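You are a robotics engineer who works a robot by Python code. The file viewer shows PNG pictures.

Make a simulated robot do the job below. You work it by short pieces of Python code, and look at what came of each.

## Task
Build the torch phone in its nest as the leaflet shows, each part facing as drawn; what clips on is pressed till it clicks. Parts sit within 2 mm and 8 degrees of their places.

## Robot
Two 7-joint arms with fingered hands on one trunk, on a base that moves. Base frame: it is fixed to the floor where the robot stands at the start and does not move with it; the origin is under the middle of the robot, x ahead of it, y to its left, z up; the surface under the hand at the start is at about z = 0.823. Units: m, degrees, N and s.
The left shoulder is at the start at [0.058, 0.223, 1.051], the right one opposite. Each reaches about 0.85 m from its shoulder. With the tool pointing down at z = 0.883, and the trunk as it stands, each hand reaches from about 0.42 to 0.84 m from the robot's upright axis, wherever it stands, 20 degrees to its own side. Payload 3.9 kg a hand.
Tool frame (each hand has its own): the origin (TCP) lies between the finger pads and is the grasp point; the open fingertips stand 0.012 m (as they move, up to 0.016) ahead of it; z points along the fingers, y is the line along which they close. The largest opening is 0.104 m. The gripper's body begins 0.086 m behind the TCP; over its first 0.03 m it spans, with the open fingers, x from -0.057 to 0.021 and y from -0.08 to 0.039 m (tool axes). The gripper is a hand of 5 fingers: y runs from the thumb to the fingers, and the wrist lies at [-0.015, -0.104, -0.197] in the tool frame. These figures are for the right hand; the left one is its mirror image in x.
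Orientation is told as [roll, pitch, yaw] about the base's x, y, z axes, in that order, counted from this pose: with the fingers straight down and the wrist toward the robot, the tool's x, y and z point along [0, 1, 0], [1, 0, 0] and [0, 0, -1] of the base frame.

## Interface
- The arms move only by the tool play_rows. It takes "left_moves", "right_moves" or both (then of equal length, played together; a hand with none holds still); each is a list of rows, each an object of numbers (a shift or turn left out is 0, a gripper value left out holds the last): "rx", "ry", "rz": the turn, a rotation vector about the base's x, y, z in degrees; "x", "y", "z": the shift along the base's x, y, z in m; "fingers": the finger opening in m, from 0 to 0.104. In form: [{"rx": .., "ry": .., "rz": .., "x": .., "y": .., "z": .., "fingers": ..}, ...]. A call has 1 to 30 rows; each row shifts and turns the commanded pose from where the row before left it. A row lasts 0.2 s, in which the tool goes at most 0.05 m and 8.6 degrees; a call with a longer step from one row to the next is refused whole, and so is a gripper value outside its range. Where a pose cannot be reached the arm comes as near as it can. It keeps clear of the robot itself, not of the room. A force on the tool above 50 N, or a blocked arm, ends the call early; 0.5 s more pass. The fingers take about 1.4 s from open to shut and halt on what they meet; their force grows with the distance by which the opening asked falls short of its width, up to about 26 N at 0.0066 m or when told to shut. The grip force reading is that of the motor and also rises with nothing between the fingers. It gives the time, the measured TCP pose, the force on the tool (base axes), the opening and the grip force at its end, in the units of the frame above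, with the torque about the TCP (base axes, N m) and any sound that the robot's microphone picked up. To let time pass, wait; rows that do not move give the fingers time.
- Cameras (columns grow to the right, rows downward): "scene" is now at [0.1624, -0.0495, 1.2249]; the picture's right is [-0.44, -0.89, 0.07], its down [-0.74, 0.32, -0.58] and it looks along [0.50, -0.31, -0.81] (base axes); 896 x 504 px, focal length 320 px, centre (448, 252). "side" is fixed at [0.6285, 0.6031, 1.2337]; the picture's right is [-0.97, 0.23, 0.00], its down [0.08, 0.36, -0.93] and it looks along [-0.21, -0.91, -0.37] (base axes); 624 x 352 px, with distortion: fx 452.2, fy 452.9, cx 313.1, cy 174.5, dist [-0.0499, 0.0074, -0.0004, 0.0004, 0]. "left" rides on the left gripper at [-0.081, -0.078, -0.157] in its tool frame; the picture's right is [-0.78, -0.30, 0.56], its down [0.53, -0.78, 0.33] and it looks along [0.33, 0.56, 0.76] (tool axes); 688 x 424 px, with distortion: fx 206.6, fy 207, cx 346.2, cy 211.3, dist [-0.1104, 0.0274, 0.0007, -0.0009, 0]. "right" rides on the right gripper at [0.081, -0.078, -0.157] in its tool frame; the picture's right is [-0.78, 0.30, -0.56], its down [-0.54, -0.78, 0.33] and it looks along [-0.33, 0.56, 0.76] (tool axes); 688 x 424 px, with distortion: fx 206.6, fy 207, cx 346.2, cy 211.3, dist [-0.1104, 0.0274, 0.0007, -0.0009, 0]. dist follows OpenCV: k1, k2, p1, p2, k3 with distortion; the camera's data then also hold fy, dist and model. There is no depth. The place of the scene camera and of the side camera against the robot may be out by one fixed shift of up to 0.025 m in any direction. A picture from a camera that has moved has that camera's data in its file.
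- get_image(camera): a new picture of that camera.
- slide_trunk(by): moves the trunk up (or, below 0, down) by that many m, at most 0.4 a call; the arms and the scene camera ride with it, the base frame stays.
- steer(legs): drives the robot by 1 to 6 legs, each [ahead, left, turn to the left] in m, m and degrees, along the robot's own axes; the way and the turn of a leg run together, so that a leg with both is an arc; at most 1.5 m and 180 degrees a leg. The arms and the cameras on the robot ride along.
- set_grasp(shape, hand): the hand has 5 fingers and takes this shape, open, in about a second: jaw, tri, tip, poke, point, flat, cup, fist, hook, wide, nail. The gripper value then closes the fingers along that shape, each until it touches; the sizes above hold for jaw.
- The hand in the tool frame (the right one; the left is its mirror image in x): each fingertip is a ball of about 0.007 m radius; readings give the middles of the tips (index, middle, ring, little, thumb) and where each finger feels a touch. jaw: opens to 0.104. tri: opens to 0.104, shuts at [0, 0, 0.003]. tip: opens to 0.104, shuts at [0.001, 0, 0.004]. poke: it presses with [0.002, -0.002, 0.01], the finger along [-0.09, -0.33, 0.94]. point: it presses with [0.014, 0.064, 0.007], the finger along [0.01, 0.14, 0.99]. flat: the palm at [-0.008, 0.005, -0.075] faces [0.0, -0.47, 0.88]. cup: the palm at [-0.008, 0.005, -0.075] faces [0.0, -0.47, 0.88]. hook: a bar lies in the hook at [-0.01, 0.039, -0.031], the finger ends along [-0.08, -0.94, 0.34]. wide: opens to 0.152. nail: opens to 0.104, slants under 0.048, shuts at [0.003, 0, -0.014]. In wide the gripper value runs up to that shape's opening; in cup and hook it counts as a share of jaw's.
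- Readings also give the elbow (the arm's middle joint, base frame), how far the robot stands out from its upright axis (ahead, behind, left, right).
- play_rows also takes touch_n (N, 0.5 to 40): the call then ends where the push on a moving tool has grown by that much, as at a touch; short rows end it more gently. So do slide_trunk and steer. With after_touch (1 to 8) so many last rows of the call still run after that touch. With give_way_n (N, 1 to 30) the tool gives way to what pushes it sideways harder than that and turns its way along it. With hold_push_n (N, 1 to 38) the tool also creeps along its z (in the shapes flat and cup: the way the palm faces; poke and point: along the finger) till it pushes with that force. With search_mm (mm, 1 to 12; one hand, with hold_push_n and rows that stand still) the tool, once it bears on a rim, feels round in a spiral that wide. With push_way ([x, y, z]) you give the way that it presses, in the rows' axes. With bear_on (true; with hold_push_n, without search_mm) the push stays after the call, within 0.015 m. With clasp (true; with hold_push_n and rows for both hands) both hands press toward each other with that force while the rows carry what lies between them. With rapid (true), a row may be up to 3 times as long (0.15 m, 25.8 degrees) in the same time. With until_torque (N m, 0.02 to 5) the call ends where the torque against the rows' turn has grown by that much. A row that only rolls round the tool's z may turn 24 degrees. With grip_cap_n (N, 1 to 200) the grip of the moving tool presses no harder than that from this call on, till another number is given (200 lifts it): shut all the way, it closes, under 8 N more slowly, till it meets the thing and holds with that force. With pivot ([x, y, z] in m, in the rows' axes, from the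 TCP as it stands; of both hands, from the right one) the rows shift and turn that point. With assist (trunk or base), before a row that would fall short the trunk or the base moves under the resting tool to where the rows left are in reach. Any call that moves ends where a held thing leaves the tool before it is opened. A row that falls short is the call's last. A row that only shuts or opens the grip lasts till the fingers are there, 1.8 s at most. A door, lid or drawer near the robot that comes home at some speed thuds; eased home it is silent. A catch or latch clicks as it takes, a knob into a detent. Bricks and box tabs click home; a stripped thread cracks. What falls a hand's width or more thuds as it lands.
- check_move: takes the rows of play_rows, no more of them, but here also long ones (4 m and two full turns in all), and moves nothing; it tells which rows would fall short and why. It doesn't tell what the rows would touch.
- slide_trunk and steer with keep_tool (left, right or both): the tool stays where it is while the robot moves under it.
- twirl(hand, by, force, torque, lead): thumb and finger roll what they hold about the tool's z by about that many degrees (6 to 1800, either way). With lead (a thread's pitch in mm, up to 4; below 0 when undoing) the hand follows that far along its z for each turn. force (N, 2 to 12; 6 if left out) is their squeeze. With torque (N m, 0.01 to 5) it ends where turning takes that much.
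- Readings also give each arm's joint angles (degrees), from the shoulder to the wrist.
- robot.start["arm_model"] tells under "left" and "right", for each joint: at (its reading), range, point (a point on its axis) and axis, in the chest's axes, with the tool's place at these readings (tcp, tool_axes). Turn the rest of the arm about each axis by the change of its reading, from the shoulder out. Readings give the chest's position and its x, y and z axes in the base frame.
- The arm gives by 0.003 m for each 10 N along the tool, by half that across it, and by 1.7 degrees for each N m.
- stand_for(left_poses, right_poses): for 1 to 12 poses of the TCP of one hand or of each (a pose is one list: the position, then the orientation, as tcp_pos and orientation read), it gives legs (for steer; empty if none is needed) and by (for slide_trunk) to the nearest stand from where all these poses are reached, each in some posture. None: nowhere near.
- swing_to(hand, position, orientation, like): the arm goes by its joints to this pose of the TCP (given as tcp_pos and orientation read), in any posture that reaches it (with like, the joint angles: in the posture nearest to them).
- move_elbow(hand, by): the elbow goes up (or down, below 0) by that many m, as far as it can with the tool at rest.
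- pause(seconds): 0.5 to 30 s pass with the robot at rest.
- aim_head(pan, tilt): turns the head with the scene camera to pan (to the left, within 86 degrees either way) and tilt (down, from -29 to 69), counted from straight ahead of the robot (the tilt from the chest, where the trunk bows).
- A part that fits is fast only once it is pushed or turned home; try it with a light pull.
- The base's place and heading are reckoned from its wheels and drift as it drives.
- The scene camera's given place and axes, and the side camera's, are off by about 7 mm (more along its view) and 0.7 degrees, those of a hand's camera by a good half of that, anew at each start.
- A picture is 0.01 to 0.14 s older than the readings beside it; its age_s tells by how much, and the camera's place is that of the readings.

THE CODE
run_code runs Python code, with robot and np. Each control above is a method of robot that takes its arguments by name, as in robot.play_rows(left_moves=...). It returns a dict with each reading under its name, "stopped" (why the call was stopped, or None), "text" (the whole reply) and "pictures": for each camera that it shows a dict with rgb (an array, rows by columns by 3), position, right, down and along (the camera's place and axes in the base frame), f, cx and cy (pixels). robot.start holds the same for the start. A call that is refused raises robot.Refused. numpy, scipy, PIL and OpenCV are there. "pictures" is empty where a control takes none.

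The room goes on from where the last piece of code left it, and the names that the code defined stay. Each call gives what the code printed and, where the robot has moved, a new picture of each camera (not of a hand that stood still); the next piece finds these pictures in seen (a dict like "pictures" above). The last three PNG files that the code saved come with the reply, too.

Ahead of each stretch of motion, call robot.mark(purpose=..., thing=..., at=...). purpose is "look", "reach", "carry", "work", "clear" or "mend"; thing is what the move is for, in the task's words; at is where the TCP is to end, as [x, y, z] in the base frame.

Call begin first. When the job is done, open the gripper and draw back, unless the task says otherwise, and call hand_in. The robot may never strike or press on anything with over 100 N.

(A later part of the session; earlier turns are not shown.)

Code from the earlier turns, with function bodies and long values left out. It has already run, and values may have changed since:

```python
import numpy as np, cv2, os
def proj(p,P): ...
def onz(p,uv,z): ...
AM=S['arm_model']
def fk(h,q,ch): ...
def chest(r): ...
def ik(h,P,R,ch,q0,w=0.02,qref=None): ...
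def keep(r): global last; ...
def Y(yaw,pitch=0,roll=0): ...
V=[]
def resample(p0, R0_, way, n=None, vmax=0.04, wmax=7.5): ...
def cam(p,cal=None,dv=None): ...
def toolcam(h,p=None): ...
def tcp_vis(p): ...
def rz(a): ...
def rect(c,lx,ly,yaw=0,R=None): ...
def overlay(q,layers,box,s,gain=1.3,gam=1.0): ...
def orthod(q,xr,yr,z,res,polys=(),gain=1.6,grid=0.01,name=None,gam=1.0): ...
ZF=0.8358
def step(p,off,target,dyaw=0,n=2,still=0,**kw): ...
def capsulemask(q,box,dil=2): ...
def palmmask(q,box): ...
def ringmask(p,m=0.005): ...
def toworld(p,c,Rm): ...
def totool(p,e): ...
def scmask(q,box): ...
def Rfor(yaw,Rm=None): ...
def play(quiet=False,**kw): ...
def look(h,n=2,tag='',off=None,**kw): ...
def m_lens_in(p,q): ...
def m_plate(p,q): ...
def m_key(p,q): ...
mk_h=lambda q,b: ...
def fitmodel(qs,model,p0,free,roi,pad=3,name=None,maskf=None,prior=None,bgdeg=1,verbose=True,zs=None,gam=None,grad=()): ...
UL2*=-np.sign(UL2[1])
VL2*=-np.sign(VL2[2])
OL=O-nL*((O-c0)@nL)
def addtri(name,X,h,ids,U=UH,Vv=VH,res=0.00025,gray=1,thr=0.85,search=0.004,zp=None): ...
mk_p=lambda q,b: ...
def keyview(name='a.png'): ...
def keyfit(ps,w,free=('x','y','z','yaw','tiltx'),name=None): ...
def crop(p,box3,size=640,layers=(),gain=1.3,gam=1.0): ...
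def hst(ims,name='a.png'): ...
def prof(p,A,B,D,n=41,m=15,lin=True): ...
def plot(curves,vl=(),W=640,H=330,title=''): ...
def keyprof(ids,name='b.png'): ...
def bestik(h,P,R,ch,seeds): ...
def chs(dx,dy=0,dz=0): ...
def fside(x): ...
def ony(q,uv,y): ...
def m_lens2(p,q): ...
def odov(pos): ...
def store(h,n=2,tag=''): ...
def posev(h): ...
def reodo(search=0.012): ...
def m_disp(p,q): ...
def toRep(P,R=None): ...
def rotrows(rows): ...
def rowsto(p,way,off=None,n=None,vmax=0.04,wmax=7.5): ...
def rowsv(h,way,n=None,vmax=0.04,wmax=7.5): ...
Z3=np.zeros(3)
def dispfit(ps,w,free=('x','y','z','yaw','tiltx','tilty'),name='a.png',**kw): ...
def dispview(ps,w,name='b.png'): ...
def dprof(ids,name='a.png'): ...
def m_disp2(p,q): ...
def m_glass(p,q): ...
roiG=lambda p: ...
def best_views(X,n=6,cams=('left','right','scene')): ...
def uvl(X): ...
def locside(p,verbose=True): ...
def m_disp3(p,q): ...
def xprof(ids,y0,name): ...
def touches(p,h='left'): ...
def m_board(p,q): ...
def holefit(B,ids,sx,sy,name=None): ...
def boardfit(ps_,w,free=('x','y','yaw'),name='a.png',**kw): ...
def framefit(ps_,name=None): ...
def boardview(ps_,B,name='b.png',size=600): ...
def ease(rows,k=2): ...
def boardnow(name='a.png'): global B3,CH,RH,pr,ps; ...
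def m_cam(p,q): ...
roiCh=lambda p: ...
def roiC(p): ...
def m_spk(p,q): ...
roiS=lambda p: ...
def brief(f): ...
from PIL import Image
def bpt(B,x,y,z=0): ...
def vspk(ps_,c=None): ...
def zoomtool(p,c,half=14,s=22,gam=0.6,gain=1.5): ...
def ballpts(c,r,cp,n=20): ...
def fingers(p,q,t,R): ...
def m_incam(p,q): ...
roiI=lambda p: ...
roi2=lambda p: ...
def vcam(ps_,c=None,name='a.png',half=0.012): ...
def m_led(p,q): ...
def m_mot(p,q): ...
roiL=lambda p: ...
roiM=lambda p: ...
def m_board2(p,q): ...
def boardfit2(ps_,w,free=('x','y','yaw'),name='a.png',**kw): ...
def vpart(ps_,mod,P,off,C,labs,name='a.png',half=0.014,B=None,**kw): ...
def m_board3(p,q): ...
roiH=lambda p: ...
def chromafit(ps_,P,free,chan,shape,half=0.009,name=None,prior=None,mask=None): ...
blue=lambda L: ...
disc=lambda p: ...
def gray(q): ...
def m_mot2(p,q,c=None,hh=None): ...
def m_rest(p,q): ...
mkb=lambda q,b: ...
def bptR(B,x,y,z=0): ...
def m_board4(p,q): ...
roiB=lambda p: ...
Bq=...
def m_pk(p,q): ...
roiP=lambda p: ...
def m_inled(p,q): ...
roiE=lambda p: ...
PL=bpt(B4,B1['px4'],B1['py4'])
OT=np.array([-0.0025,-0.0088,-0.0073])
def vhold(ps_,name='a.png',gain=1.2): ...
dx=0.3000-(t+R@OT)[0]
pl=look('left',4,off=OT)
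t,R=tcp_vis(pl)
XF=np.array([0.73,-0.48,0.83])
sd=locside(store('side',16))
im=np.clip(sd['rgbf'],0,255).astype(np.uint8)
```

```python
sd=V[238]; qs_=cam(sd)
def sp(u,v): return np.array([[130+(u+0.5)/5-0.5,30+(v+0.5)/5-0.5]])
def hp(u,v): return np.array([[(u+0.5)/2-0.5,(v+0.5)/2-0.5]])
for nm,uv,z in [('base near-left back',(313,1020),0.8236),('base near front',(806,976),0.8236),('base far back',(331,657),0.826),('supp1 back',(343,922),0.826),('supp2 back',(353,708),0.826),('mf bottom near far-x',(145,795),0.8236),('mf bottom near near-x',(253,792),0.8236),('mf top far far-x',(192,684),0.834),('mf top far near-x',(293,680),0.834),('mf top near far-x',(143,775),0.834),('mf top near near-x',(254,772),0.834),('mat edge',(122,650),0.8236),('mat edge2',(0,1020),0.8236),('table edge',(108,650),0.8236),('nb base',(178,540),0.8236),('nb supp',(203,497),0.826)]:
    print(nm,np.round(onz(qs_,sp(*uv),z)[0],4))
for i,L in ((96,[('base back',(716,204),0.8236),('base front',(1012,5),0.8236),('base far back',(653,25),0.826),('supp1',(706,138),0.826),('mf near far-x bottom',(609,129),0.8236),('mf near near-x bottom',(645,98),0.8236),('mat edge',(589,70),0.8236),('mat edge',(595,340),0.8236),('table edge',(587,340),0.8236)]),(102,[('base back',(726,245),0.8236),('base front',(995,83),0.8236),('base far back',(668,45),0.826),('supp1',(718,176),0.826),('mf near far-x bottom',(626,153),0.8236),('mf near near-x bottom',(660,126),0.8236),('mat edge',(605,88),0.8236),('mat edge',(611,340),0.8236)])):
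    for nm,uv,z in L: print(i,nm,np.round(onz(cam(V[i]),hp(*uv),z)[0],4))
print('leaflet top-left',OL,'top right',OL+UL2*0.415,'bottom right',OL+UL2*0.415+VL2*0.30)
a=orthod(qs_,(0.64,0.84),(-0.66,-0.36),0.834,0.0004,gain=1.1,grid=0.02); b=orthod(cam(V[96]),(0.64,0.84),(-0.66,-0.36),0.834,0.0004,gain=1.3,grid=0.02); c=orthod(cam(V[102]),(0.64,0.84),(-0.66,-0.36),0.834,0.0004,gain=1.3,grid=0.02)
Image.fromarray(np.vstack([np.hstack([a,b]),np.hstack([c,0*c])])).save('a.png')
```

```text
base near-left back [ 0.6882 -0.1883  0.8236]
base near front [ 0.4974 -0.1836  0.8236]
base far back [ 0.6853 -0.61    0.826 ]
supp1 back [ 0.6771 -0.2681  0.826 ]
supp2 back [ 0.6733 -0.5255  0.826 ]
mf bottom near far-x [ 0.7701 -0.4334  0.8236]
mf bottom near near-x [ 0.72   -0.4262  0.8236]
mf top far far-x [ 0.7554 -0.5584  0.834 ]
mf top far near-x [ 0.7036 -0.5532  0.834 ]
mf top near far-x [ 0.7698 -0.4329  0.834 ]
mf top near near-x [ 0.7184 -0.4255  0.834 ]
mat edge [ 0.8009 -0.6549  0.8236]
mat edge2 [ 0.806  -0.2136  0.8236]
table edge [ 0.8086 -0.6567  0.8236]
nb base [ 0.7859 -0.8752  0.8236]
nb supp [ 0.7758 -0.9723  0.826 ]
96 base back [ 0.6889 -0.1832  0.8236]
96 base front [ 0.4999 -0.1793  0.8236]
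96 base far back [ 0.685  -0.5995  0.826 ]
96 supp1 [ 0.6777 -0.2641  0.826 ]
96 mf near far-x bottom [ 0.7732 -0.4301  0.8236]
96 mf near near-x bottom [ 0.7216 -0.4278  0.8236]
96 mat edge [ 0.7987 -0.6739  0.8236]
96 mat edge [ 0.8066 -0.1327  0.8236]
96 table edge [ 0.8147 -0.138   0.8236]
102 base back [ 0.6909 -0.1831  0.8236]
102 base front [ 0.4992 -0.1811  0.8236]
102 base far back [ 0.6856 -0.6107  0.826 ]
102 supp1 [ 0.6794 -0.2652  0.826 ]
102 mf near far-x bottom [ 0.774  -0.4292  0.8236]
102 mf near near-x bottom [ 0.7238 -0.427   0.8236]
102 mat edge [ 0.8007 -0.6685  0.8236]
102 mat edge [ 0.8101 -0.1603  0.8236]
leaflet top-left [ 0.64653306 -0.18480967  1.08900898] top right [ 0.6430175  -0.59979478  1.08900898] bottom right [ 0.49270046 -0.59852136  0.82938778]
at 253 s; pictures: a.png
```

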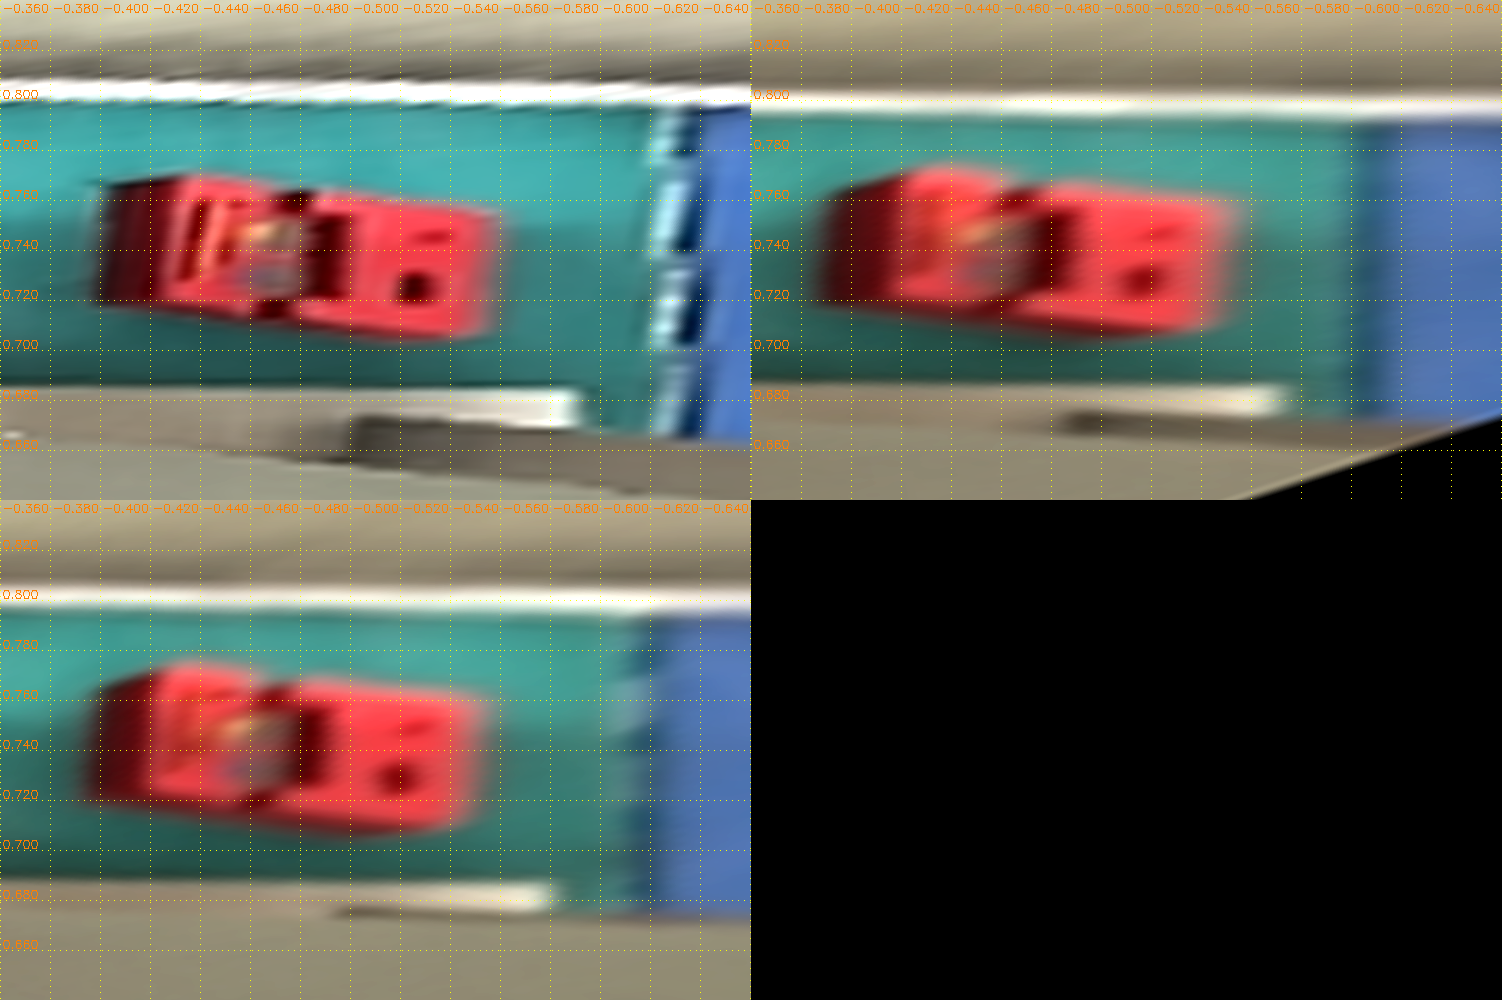

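```python
q=cam(V[232])
for nm,uv,z in [('base front',(456,400),0.2),('base left',(356,470),0.2),('base right',(548,470),0.2),('base fr',(520,418),0.2),('base fl',(388,418),0.2),('legR foot',(555,402),0.0),('legL foot',(346,402),0.0),('legR top',(598,357),0.6)]:
    print(nm,np.round(onz(q,np.array([uv],float),z)[0],3), np.round(onz(q,np.array([uv],float),0.1)[0],3))
print(np.round(q['position'],3))
orthod(cam(V[217]),(0.2,0.56),(-0.72,-0.30),0.8303,0.0005,gain=1.1,grid=0.02,name='a.png')
Image.fromarray(cv2.resize(np.clip(V[232]['rgbf'][330:504,250:660],0,255).astype(np.uint8),None,fx=3,fy=3,interpolation=cv2.INTER_CUBIC)).save('b.png')
orthod(cam(V[195]),(0.2,0.56),(-0.72,-0.30),0.8303,0.0005,gain=1.1,grid=0.02,name='c.png')
```

```text
base front [ 0.23  -0.254  0.2  ] [ 0.244 -0.256  0.1  ]
base left [0.041 0.043 0.2  ] [0.038 0.067 0.1  ]
base right [ 0.042 -0.523  0.2  ] [ 0.039 -0.549  0.1  ]
base fr [ 0.178 -0.457  0.2  ] [ 0.187 -0.477  0.1  ]
base fl [ 0.178 -0.037  0.2  ] [ 0.187 -0.02   0.1  ]
legR foot [ 0.251 -0.637  0.   ] [ 0.238 -0.607  0.1  ]
legL foot [0.25  0.163 0.   ] [0.237 0.134 0.1  ]
legR top [ 0.265 -0.568  0.6  ] [ 0.395 -0.798  0.1  ]
[ 0.074 -0.228  1.34 ]
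at 253 s; pictures: a.png, b.png, c.png
```

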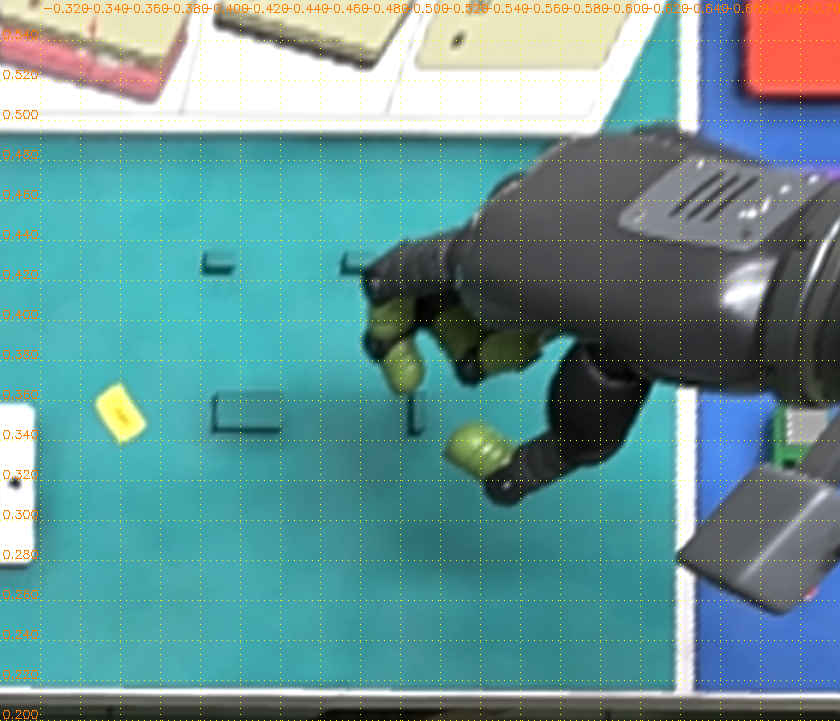

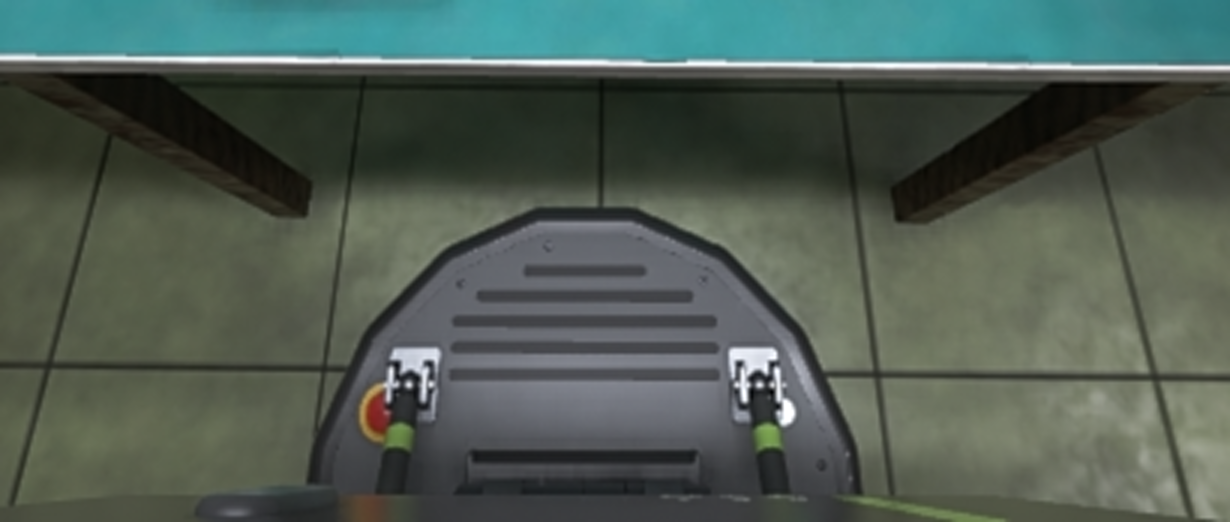

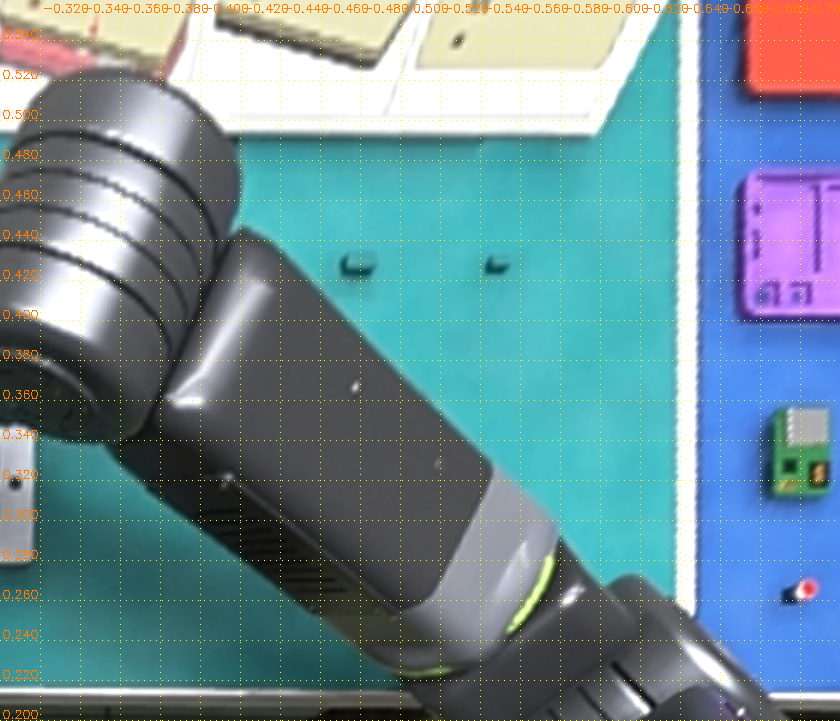

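```python
def tri_d(P,A,B,C):
    # distance of points to a triangle
    P=np.atleast_2d(P); n=np.cross(B-A,C-A); n/=np.linalg.norm(n); h=(P-A)@n; Q=P-h[:,None]*n
    ins=np.ones(len(P),bool); ds=[]
    for U,W in((A,B),(B,C),(C,A)):
        ins&=(np.cross(W-U,Q-U)@n>=0); s=np.clip((P-U)@(W-U)/((W-U)@(W-U)),0,1); ds.append(np.linalg.norm(P-U-s[:,None]*(W-U),axis=1))
    return np.where(ins,abs(h),np.min(ds,0))
A_=np.array
LT=[A_([0.650,-0.180,1.095]),A_([0.646,-0.605,1.095]),A_([0.491,-0.605,0.826]),A_([0.497,-0.180,0.826])]
OBS={'leaflet':[(LT[0],LT[1],LT[2]),(LT[0],LT[2],LT[3])],
 'supp2':[(A_([0.676,-0.527,0.826]),A_([0.495,-0.527,0.826]),A_([0.622,-0.527,1.05]))],
 'supp1':[(A_([0.680,-0.265,0.826]),A_([0.497,-0.265,0.826]),A_([0.625,-0.265,1.05]))],
 'nb':[(A_([0.55,-0.86,0.826]),A_([0.76,-0.86,1.20]),A_([0.55,-1.3,0.826])),(A_([0.76,-1.3,1.2]),A_([0.76,-0.86,1.20]),A_([0.55,-1.3,0.826]))]}
HS=[('thumb',[0,-0.04,0.002],.009),('thumbIP',[0,-0.048,-0.025],.012),('thumbmid',[0,-0.055,-0.055],.018),('thumbbase',[0,-0.055,-0.09],.025),('palm',[-0.018,-0.02,-0.10],.045),('palm2',[-0.016,-0.06,-0.14],.04),('flange',[-0.015,-0.08,-0.165],.04),('wrist',[-0.015,-0.104,-0.197],.062),('cam',[0.088,-0.089,-0.172],.034),('bracket',[0.04,-0.09,-0.17],.025),('index',[0.003,0.04,0.003],.008),('PIP',[0.008,0.052,-0.04],.012),('knuckles',[-0.018,0.03,-0.08],.035),('little',[-0.045,0.02,-0.06],.013)]
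def clear(h,P,R,elbow=None,sh=None,k=3):
    m=np.array([1,1,1]) if h=='right' else np.array([-1,1,1])
    nm=[a[0] for a in HS]; C=[P+R@(np.array(a[1])*m) for a in HS]; rr=[a[2] for a in HS]; W=C[7]
    if elbow is not None:
        for s in np.linspace(0.15,1,7): nm.append('fore%.1f'%s); C.append(W+(elbow-W)*s); rr.append(0.042+0.012*s)
    C=np.array(C); rr=np.array(rr); out=[]
    for o,T in OBS.items():
        d=np.min([tri_d(C,*t) for t in T],0)-rr; i=d.argmin(); out.append((round(d[i]*1e3),o,nm[i]))
    d=0.812-C[:,0]-rr; i=d.argmin(); out.append((round(d[i]*1e3),'wall',nm[i]))
    d=C[1:,2]-rr[1:]-0.8236; d[9]=9; i=d.argmin(); out.append((round(d[i]*1e3),'table',nm[i+1]))
    return sorted(out)[:k]
FC=np.array([0.738,-0.490,0.8325]); FYAW=-6.5; FU=rz(FYAW)@[0,1,0]
qR=np.array(last['right_joint angles']); chn=chest(last); print(chn[0])
for bx_,by_ in[(0.08,-0.31),(0.11,-0.30),(0.13,-0.28)]:
  ch=(chn[0]+[bx_+0.0303,by_+0.2145,0],chn[1])
  for rho in(35,45,55):
    P=FC-0.04*FU; R=Y(FYAW,0,rho); 
    for seed in ([50,30,-60,60,0,-60,0],):
        q,ep,er=ik('right',P,R,ch,seed); _,_,pts,_=fk('right',q,ch)
        print(bx_,by_,rho,np.round(R[:,2],2),np.round(q),'err %.1f %.1f'%(ep,er),'elbow',np.round(pts[3],2),clear('right',P,R,pts[3]))
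print(AM['right']['range'])
```

```text
[-0.0464 -0.2181  1.1594]
0.08 -0.31 35 [ 0.06  0.57 -0.82] [ 44.  25. -19.  66.  54. -57.  20.] err 0.0 0.0 elbow [ 0.32 -0.66  0.94] [(-15, 'leaflet', 'wrist'), (-11, 'supp2', 'cam'), (17, 'table', 'thumbIP')]
0.08 -0.31 45 [ 0.08  0.7  -0.71] [ 42.  23. -12.  62.  63. -56.  13.] err 0.0 0.0 elbow [ 0.31 -0.66  0.93] [(-2, 'leaflet', 'cam'), (7, 'table', 'little'), (8, 'supp2', 'thumbIP')]
0.08 -0.31 55 [ 0.09  0.81 -0.57] [ 41.  20.  -3.  57.  70. -57.   4.] err 0.0 0.0 elbow [ 0.31 -0.64  0.93] [(-7, 'table', 'little'), (2, 'leaflet', 'cam'), (9, 'supp2', 'thumbIP')]
0.11 -0.3 35 [ 0.06  0.57 -0.82] [ 38.  29. -18.  75.  55. -58.  24.] err 0.0 0.0 elbow [ 0.32 -0.68  0.93] [(-15, 'leaflet', 'wrist'), (-11, 'supp2', 'cam'), (17, 'table', 'thumbIP')]
0.11 -0.3 45 [ 0.08  0.7  -0.71] [ 36.  27. -11.  71.  64. -56.  16.] err 0.0 0.0 elbow [ 0.31 -0.67  0.92] [(-2, 'leaflet', 'cam'), (7, 'table', 'little'), (8, 'supp2', 'thumbIP')]
0.11 -0.3 55 [ 0.09  0.81 -0.57] [ 34.  23.  -3.  66.  71. -58.   8.] err 0.0 0.0 elbow [ 0.31 -0.65  0.91] [(-7, 'table', 'little'), (2, 'leaflet', 'cam'), (9, 'supp2', 'thumbIP')]
0.13 -0.28 35 [ 0.06  0.57 -0.82] [ 34.  33. -16.  79.  57. -58.  24.] err 0.0 0.0 elbow [ 0.32 -0.67  0.93] [(-15, 'leaflet', 'wrist'), (-11, 'supp2', 'cam'), (17, 'table', 'thumbIP')]
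0.13 -0.28 45 [ 0.08  0.7  -0.71] [ 32.  29.  -9.  75.  66. -57.  16.] err 0.0 0.0 elbow [ 0.31 -0.66  0.92] [(-2, 'leaflet', 'cam'), (7, 'table', 'little'), (8, 'supp2', 'thumbIP')]
0.13 -0.28 55 [ 0.09  0.81 -0.57] [ 31.  25.  -0.  70.  73. -59.   8.] err 0.0 0.0 elbow [ 0.31 -0.64  0.9 ] [(-7, 'table', 'little'), (2, 'leaflet', 'cam'), (9, 'supp2', 'thumbIP')]
[[-66.0, 170.0], [-23.0, 147.0], [-147.0, 147.0], [2.0, 144.0], [-164.0, 164.0], [-115.0, 115.0], [-172.0, 172.0]]
at 253 s; pictures: none, as the robot has not moved
```

```python
def handov(ps_,h,tR,name,boxes,ext=0.14,size=520):
    t,R=tR; m=np.array([1,1,1]) if h=='right' else np.array([-1,1,1]); ims=[]
    for p in ps_:
        q=cam(p); L=[('a',ballpts(t+R@(np.array(a[1])*m),a[2],q['position']),None) for a in HS if a[0] not in('cam',)]
        for b in boxes: L.append(('bs',np.array([t+R@(v*m) for v in b]),None))
        c=t+R@[0.02*m[0],-0.06,-0.11]; uv=proj(q,ballpts(c,ext,q['position'])); b=np.r_[np.maximum(uv.min(0),0),np.minimum(uv.max(0),q['rgb'].shape[1::-1])].astype(int)
        ims.append(overlay(q,L,b,max(1,int(size/max(b[2]-b[0],b[3]-b[1]))+1),1.3,0.7))
    return ims
tc=toolcam('right'); print(tc['position'],tc['right'],tc['down'],tc['along'])
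def cambox(w=0.042,hh=0.034,d0=-0.026,d1=0.002):
    return [tc['position']+tc['right']*a*w/2+tc['down']*b*hh/2+tc['along']*c for a in(-1,1) for b in(-1,1) for c in(d0,d1)]
ims=handov([V[232]],'right',tcp_vis(V[230]),None,[cambox()])+handov([V[195]],'right',tcp_vis(V[194]),None,[cambox()])+handov([V[192]],'right',tcp_vis(V[191]),None,[cambox()])
hst(ims,'a.png')
ims=handov([V[229]],'left',tcp_vis(V[228]),None,[cambox()])+handov([V[247]],'left',tcp_vis(V[246]),None,[cambox()])+handov([V[238]],'right',tcp_vis(V[230]),None,[cambox()])
hst(ims,'b.png')
```

```text
[ 0.08788474 -0.08076265 -0.16022852] [-0.77542889  0.29915017 -0.55607483] [-0.53931215 -0.77179903  0.33685109] [-0.32840896  0.56110198  0.75981059]
at 253 s; pictures: a.png, b.png
```

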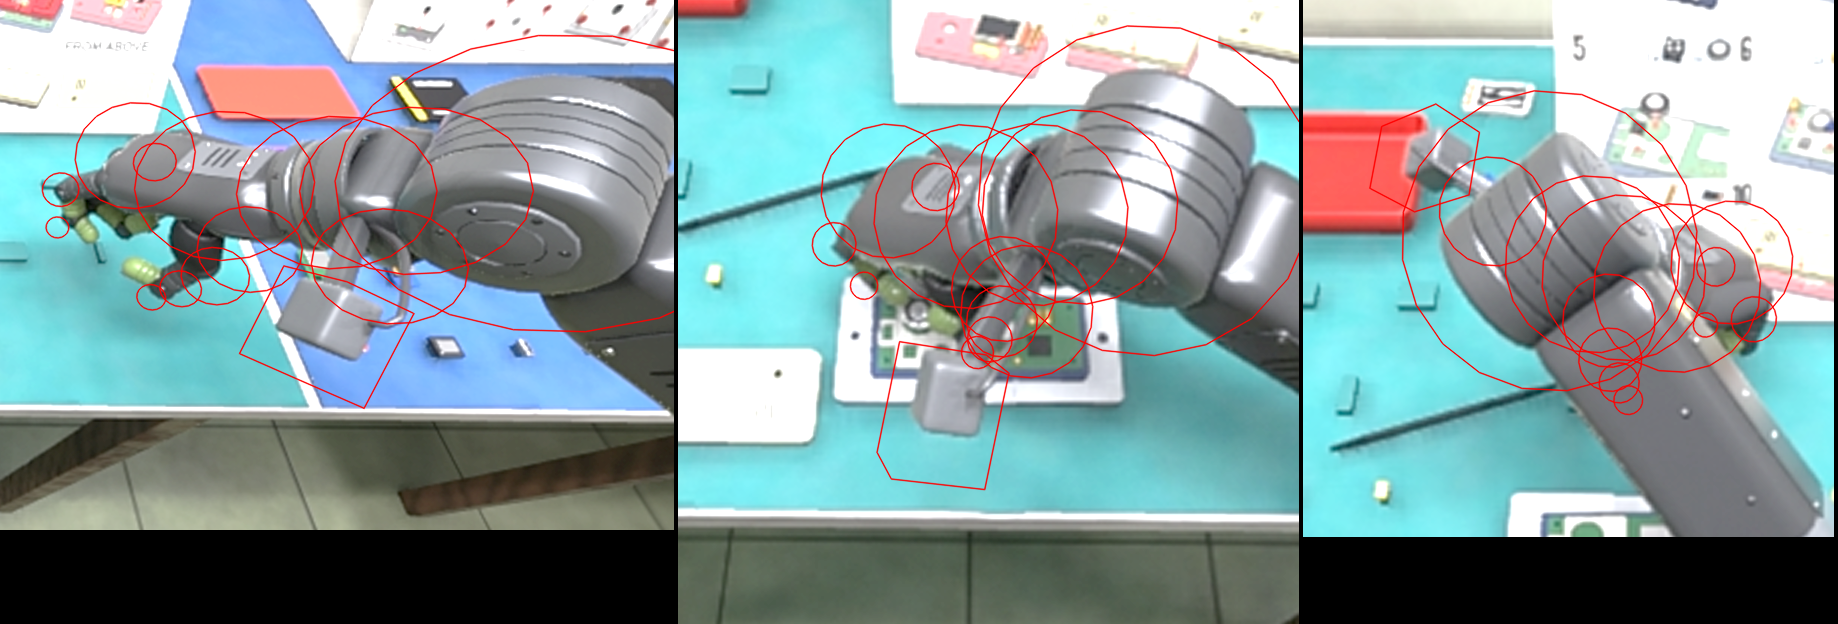

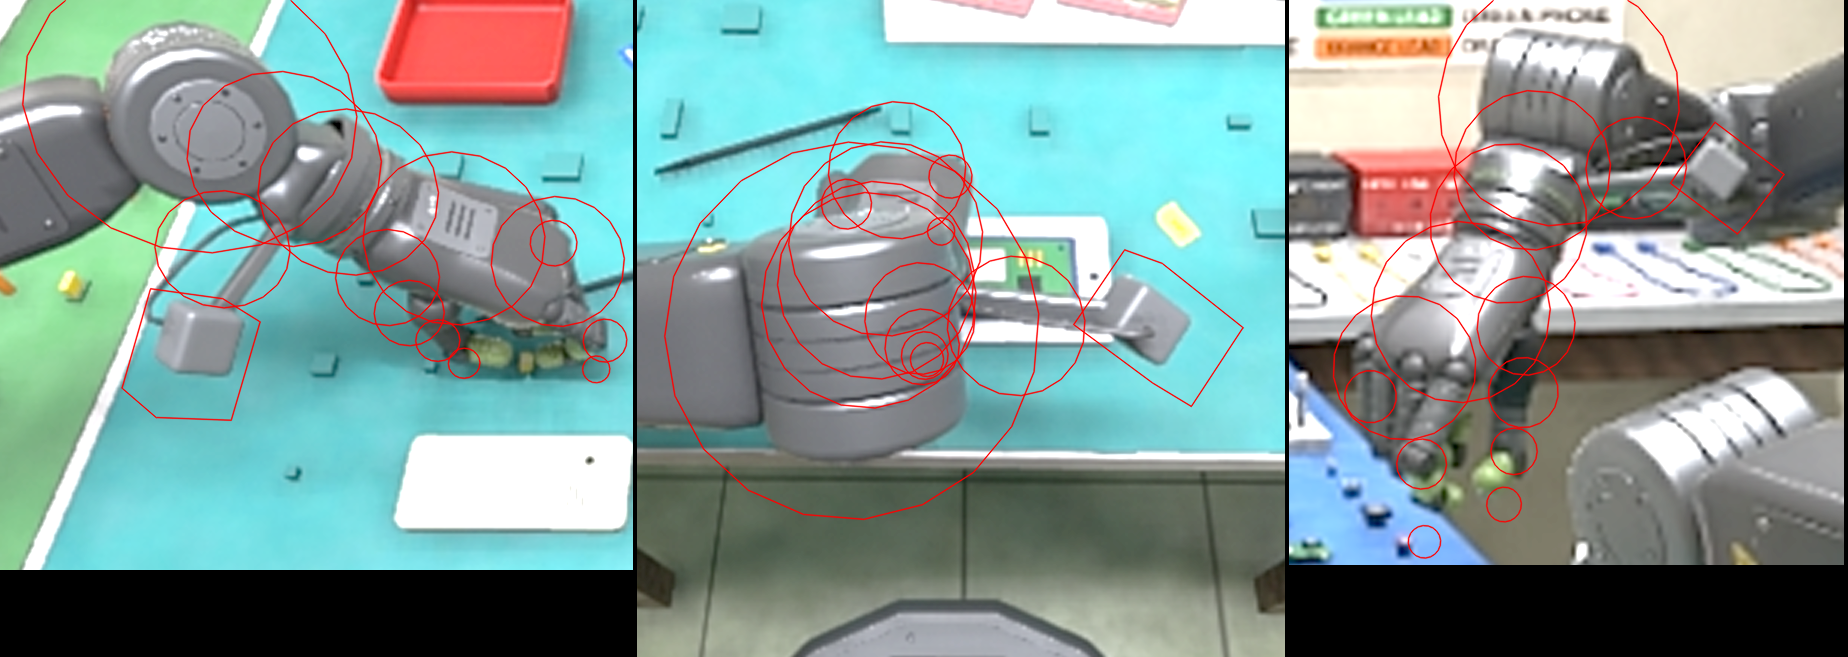

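```python
HS[7]=('wrist',[-0.015,-0.104,-0.197],.050); HS[8]=('cam',[0.087,-0.086,-0.168],.022); HS[9]=('bracket',[0.04,-0.088,-0.172],.018); HS[4]=('palm',[-0.016,-0.02,-0.10],.038); HS[13]=('little',[-0.043,0.02,-0.062],.012); HS[6]=('flange',[-0.015,-0.08,-0.16],.035); HS[5]=('palm2',[-0.016,-0.055,-0.13],.033)
ch=(chn[0]+[0.09+0.0303,-0.30+0.2145,0],chn[1])
for s_ in(0.035,0.042):
  for yaw in(-6.5,-1,4):
    for rho in(30,36,42):
        P=FC-s_*FU; R=Y(yaw,0,rho)
        q,ep,er=ik('right',P,R,ch,[40,40,-20,66,54,-57,20]); _,_,pts,_=fk('right',q,ch)
        print(s_,yaw,rho,np.round(q),'%.0f'%ep,np.round(pts[3],2),clear('right',P,R,pts[3],k=4))
```

```text
0.035 -6.5 30 [ 44.  28. -24.  71.  51. -57.  25.] 0 [ 0.32 -0.67  0.95] [(-18, 'leaflet', 'wrist'), (-3, 'supp2', 'cam'), (16, 'wall', 'PIP'), (19, 'table', 'thumbIP')]
0.035 -6.5 36 [ 42.  28. -22.  69.  57. -55.  22.] 0 [ 0.32 -0.67  0.94] [(-4, 'leaflet', 'wrist'), (1, 'supp2', 'cam'), (16, 'wall', 'PIP'), (17, 'table', 'thumbIP')]
0.035 -6.5 42 [ 41.  28. -19.  66.  64. -53.  18.] 0 [ 0.31 -0.67  0.94] [(5, 'supp2', 'thumbIP'), (8, 'leaflet', 'fore0.1'), (14, 'table', 'little'), (17, 'wall', 'PIP')]
0.035 -1 30 [ 46.  28. -24.  67.  57. -58.  16.] 0 [ 0.33 -0.67  0.96] [(-9, 'leaflet', 'fore0.1'), (-3, 'supp2', 'cam'), (14, 'wall', 'knuckles'), (19, 'table', 'thumbIP')]
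0.035 -1 36 [ 45.  28. -21.  64.  63. -57.  12.] 0 [ 0.33 -0.67  0.95] [(5, 'leaflet', 'fore0.1'), (8, 'supp2', 'thumbIP'), (14, 'wall', 'knuckles'), (17, 'table', 'thumbIP')]
0.035 -1 42 [ 44.  27. -17.  61.  69. -57.   8.] 0 [ 0.32 -0.66  0.95] [(9, 'supp2', 'thumbIP'), (14, 'table', 'little'), (14, 'wall', 'knuckles'), (17, 'leaflet', 'fore0.1')]
0.035 4 30 [ 48.  27. -24.  62.  62. -60.   8.] 0 [ 0.34 -0.67  0.96] [(-2, 'leaflet', 'fore0.1'), (1, 'supp2', 'cam'), (9, 'wall', 'knuckles'), (19, 'table', 'thumbIP')]
0.035 4 36 [ 47.  26. -20.  59.  67. -60.   4.] 0 [ 0.34 -0.66  0.96] [(9, 'wall', 'knuckles'), (10, 'supp2', 'thumb'), (13, 'leaflet', 'fore0.1'), (17, 'table', 'thumbIP')]
0.035 4 42 [ 47.  25. -16.  55.  72. -61.  -0.] 0 [ 0.34 -0.66  0.96] [(8, 'wall', 'knuckles'), (10, 'supp2', 'thumb'), (14, 'table', 'little'), (21, 'leaflet', 'fore0.3')]
0.042 -6.5 30 [ 44.  29. -24.  70.  52. -57.  25.] 0 [ 0.32 -0.67  0.95] [(-14, 'leaflet', 'wrist'), (-4, 'supp2', 'cam'), (17, 'wall', 'PIP'), (19, 'table', 'thumbIP')]
0.042 -6.5 36 [ 42.  29. -21.  68.  58. -55.  21.] 0 [ 0.32 -0.67  0.95] [(1, 'leaflet', 'wrist'), (6, 'supp2', 'cam'), (17, 'table', 'thumbIP'), (17, 'wall', 'PIP')]
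0.042 -6.5 42 [ 41.  28. -18.  66.  65. -54.  17.] 0 [ 0.31 -0.67  0.94] [(9, 'supp2', 'thumbIP'), (14, 'leaflet', 'cam'), (14, 'table', 'little'), (17, 'wall', 'PIP')]
0.042 -1 30 [ 46.  29. -24.  66.  58. -58.  15.] 0 [ 0.33 -0.67  0.96] [(-3, 'leaflet', 'fore0.1'), (-1, 'supp2', 'cam'), (15, 'wall', 'knuckles'), (19, 'table', 'thumbIP')]
0.042 -1 36 [ 45.  28. -21.  64.  64. -58.  11.] 0 [ 0.33 -0.67  0.95] [(9, 'supp2', 'thumb'), (11, 'leaflet', 'fore0.1'), (15, 'wall', 'knuckles'), (17, 'table', 'thumbIP')]
0.042 -1 42 [ 44.  27. -17.  60.  69. -57.   7.] 0 [ 0.32 -0.67  0.95] [(9, 'supp2', 'thumb'), (14, 'table', 'little'), (15, 'wall', 'knuckles'), (18, 'leaflet', 'cam')]
0.042 4 30 [ 48.  28. -23.  62.  62. -60.   7.] 0 [ 0.34 -0.67  0.96] [(4, 'leaflet', 'fore0.1'), (5, 'supp2', 'cam'), (10, 'wall', 'knuckles'), (19, 'table', 'thumbIP')]
0.042 4 36 [ 47.  27. -20.  58.  68. -61.   3.] 0 [ 0.34 -0.66  0.96] [(10, 'supp2', 'thumb'), (10, 'wall', 'knuckles'), (17, 'table', 'thumbIP'), (18, 'leaflet', 'cam')]
0.042 4 42 [ 47.  26. -16.  54.  72. -61.  -1.] 0 [ 0.34 -0.66  0.96] [(9, 'wall', 'knuckles'), (10, 'supp2', 'thumb'), (14, 'table', 'little'), (22, 'leaflet', 'cam')]
at 253 s; pictures: none, as the robot has not moved
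```

```python
robot.mark(purpose='clear',thing='motor',at=[0.35,0.0,0.93])
t,R=tcp_vis(pl)
rows=[dict(z=0.006),dict(z=0.012),dict(z=0.012)]
p0=t+[0,0,0.028]
rows+=rotrows(resample(p0,R,[(p0+[0.005,0.05,0.035],Y(-15)),([0.35,0.0,0.93],Y(-50))]))
r=play(left_moves=rows)
pl=look('left',6,off=Z3); psn=look('scene',8); pr=look('right',6,off=Z3)
vhold([pl,psn,pr],gain=1.0)
c=bptR(Bq,Bq['px3'],Bq['py3'],Bq['hh'])
K=dict(px=c[0],py=c[1],pz=c[2]+0.0003,pr=0.00517,dx=0,dy=0,dz=0.0015,tiltxm=0,tiltym=0,blur=1.0)
K=fitmodel([gray(cam(p)) for p in (pl,psn,pr)],m_pk,K,['px','py','pz','dx','dy','dz','tiltxm','tiltym'],roiP,pad=0,bgdeg=2,grad=('mr',),name='b.png',prior={'px':(c[0],0.0003),'py':(c[1],0.0003),'pz':(c[2]+0.0003,0.0004)})
```

```text
t=256.2 stopped=None
 left pos [0.3435, 0.0016, 0.9297] ori [0.0, -0.3, -49.3] F [-0.8, 0.1, 0.2] meanF None gap 0.0124 grip 0.0
   tips [-0.0032, 0.0123, -0.0129] [-0.0015, -0.0141, -0.0155] touch None
view 252 left n 28 med 0.09 max 0.22 edges 80 0.07 [-0.05 -0.05 -0.56] [ 4.1 -0.9 -0.5] ['screwL', 'screwR', 'covhole', 'covgrill', 'simY', 'sd', 'spudL', 'spudR']
  tcp [ 3.493e-01 -7.000e-04  9.293e-01] [0.01, -0.25, -49.73] point [ 3.4928e-01 -7.0000e-04  9.2931e-01] vis-cmd [ 1.6 -1.  -2.7]
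view 253 scene n 34 med 0.07 max 0.48 edges 80 0.11 [-0.06 -0.   -0.59] [ 2.7  1.  -0.3] ['screwL', 'screwR', 'covhole', 'simY', 'sd', 'spudL', 'spudR']
view 254 right n 24 med 0.08 max 0.22 edges 80 0.06 [ 0.01 -0.06 -0.49] [ 1.  -1.8  0.5] ['screwL', 'screwR', 'covhole', 'simY', 'sd']
  tcp [ 0.2994 -0.4611  0.92  ] [-0.1, -0.05, 40.31] point [ 0.29935 -0.46109  0.91996] vis-cmd [-2.9  0.1 -0. ]
px=304.16(0.15) py=-212.84(0.16) pz=839.93(0.28) dx=-0.33(0.14) dy=-0.22(0.14) dz=2.15(0.31) tiltxm=0.14(2.15) tiltym=2.52(1.88) rms 6.8
at 256 s; pictures: scene, left, side, b.png
```

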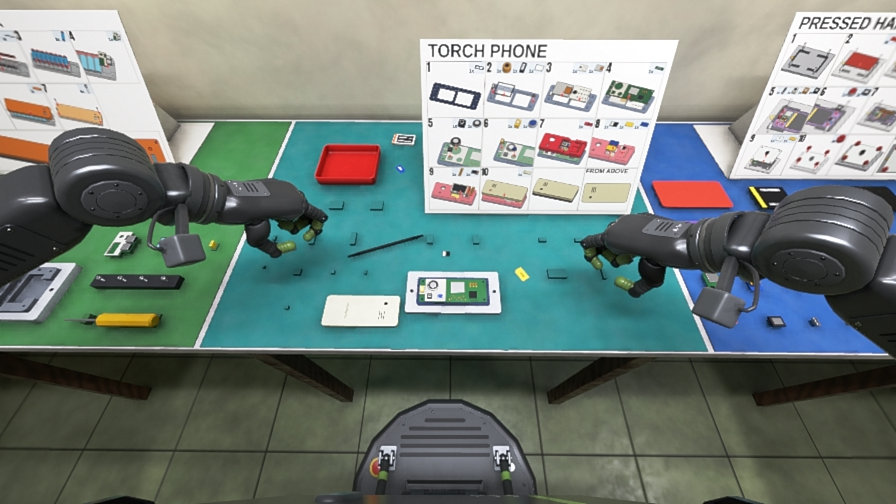

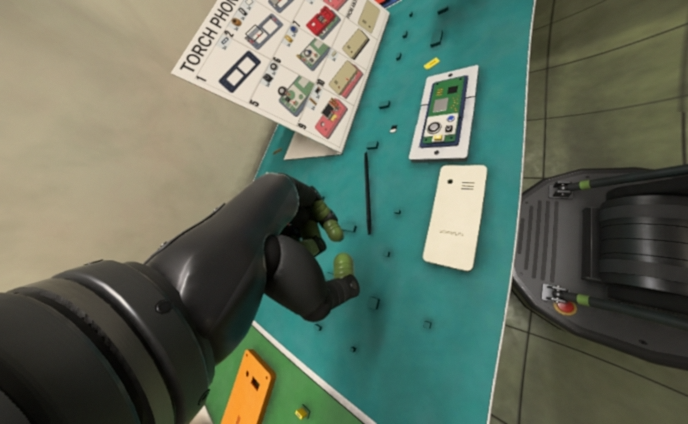

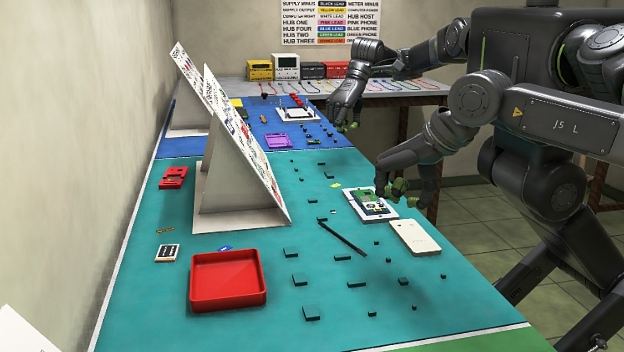

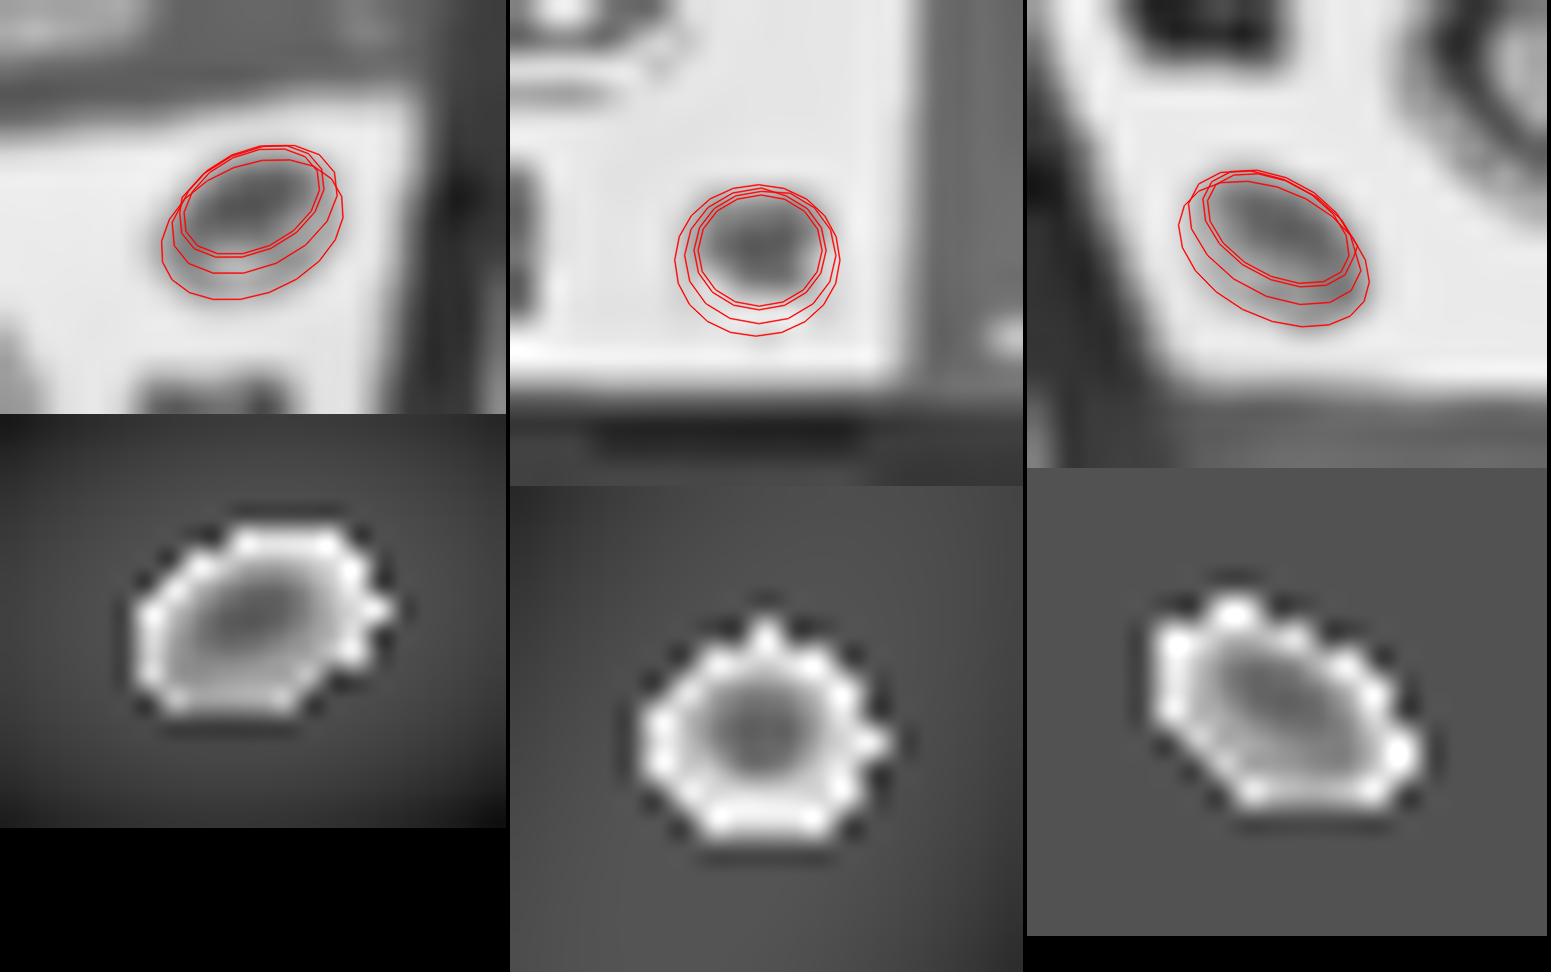

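```python
def m_ledin(p,q):
    B=dict(Bq); L=[('fr',rect([0.3172,-0.2349,ZF],0.0525,0.1245,-0.4),None)]+[l for l in m_board(B,q) if l[0] in('g','gs','w','ws','gf')]
    X=dict(rest=0,x=p['x'],y=p['y'],z=p['z'],tiltx=p['tiltx'],tilty=p['tilty'],yaw=p['yaw'],lx=0.0101,ly=0.006,h=0.0025)
    return L+[('y'+l[0],)+l[1:] for l in m_led(X,q)]
E=fitmodel([cam(p) for p in(pl,psn,pr)],m_ledin,dict(x=PL[0],y=PL[1],z=0.843,tiltx=0,tilty=0,yaw=0,blur=1.0),['x','y','z','tiltx','tilty','yaw'],lambda p:rect([p['x'],p['y'],0.8415],0.014,0.009),pad=1,bgdeg=0,name='c.png')
print(PL)
bx=np.vstack([rect([0.316,-0.2,0.838],0.05,0.06),rect([0.316,-0.2,0.845],0.05,0.06)])
hst([crop(p,bx,gam=1.0,gain=1.0,size=520) for p in (pl,psn,pr)],'d.png')
```

```text
x=316.81(0.13) y=-181.84(0.11) z=843.08(0.15) tiltx=-3.17(2.74) tilty=0.73(1.85) yaw=-1.35(1.95) rms 9.3
[ 0.3166054  -0.18226929  0.8383    ]
at 256 s; pictures: c.png, d.png
```

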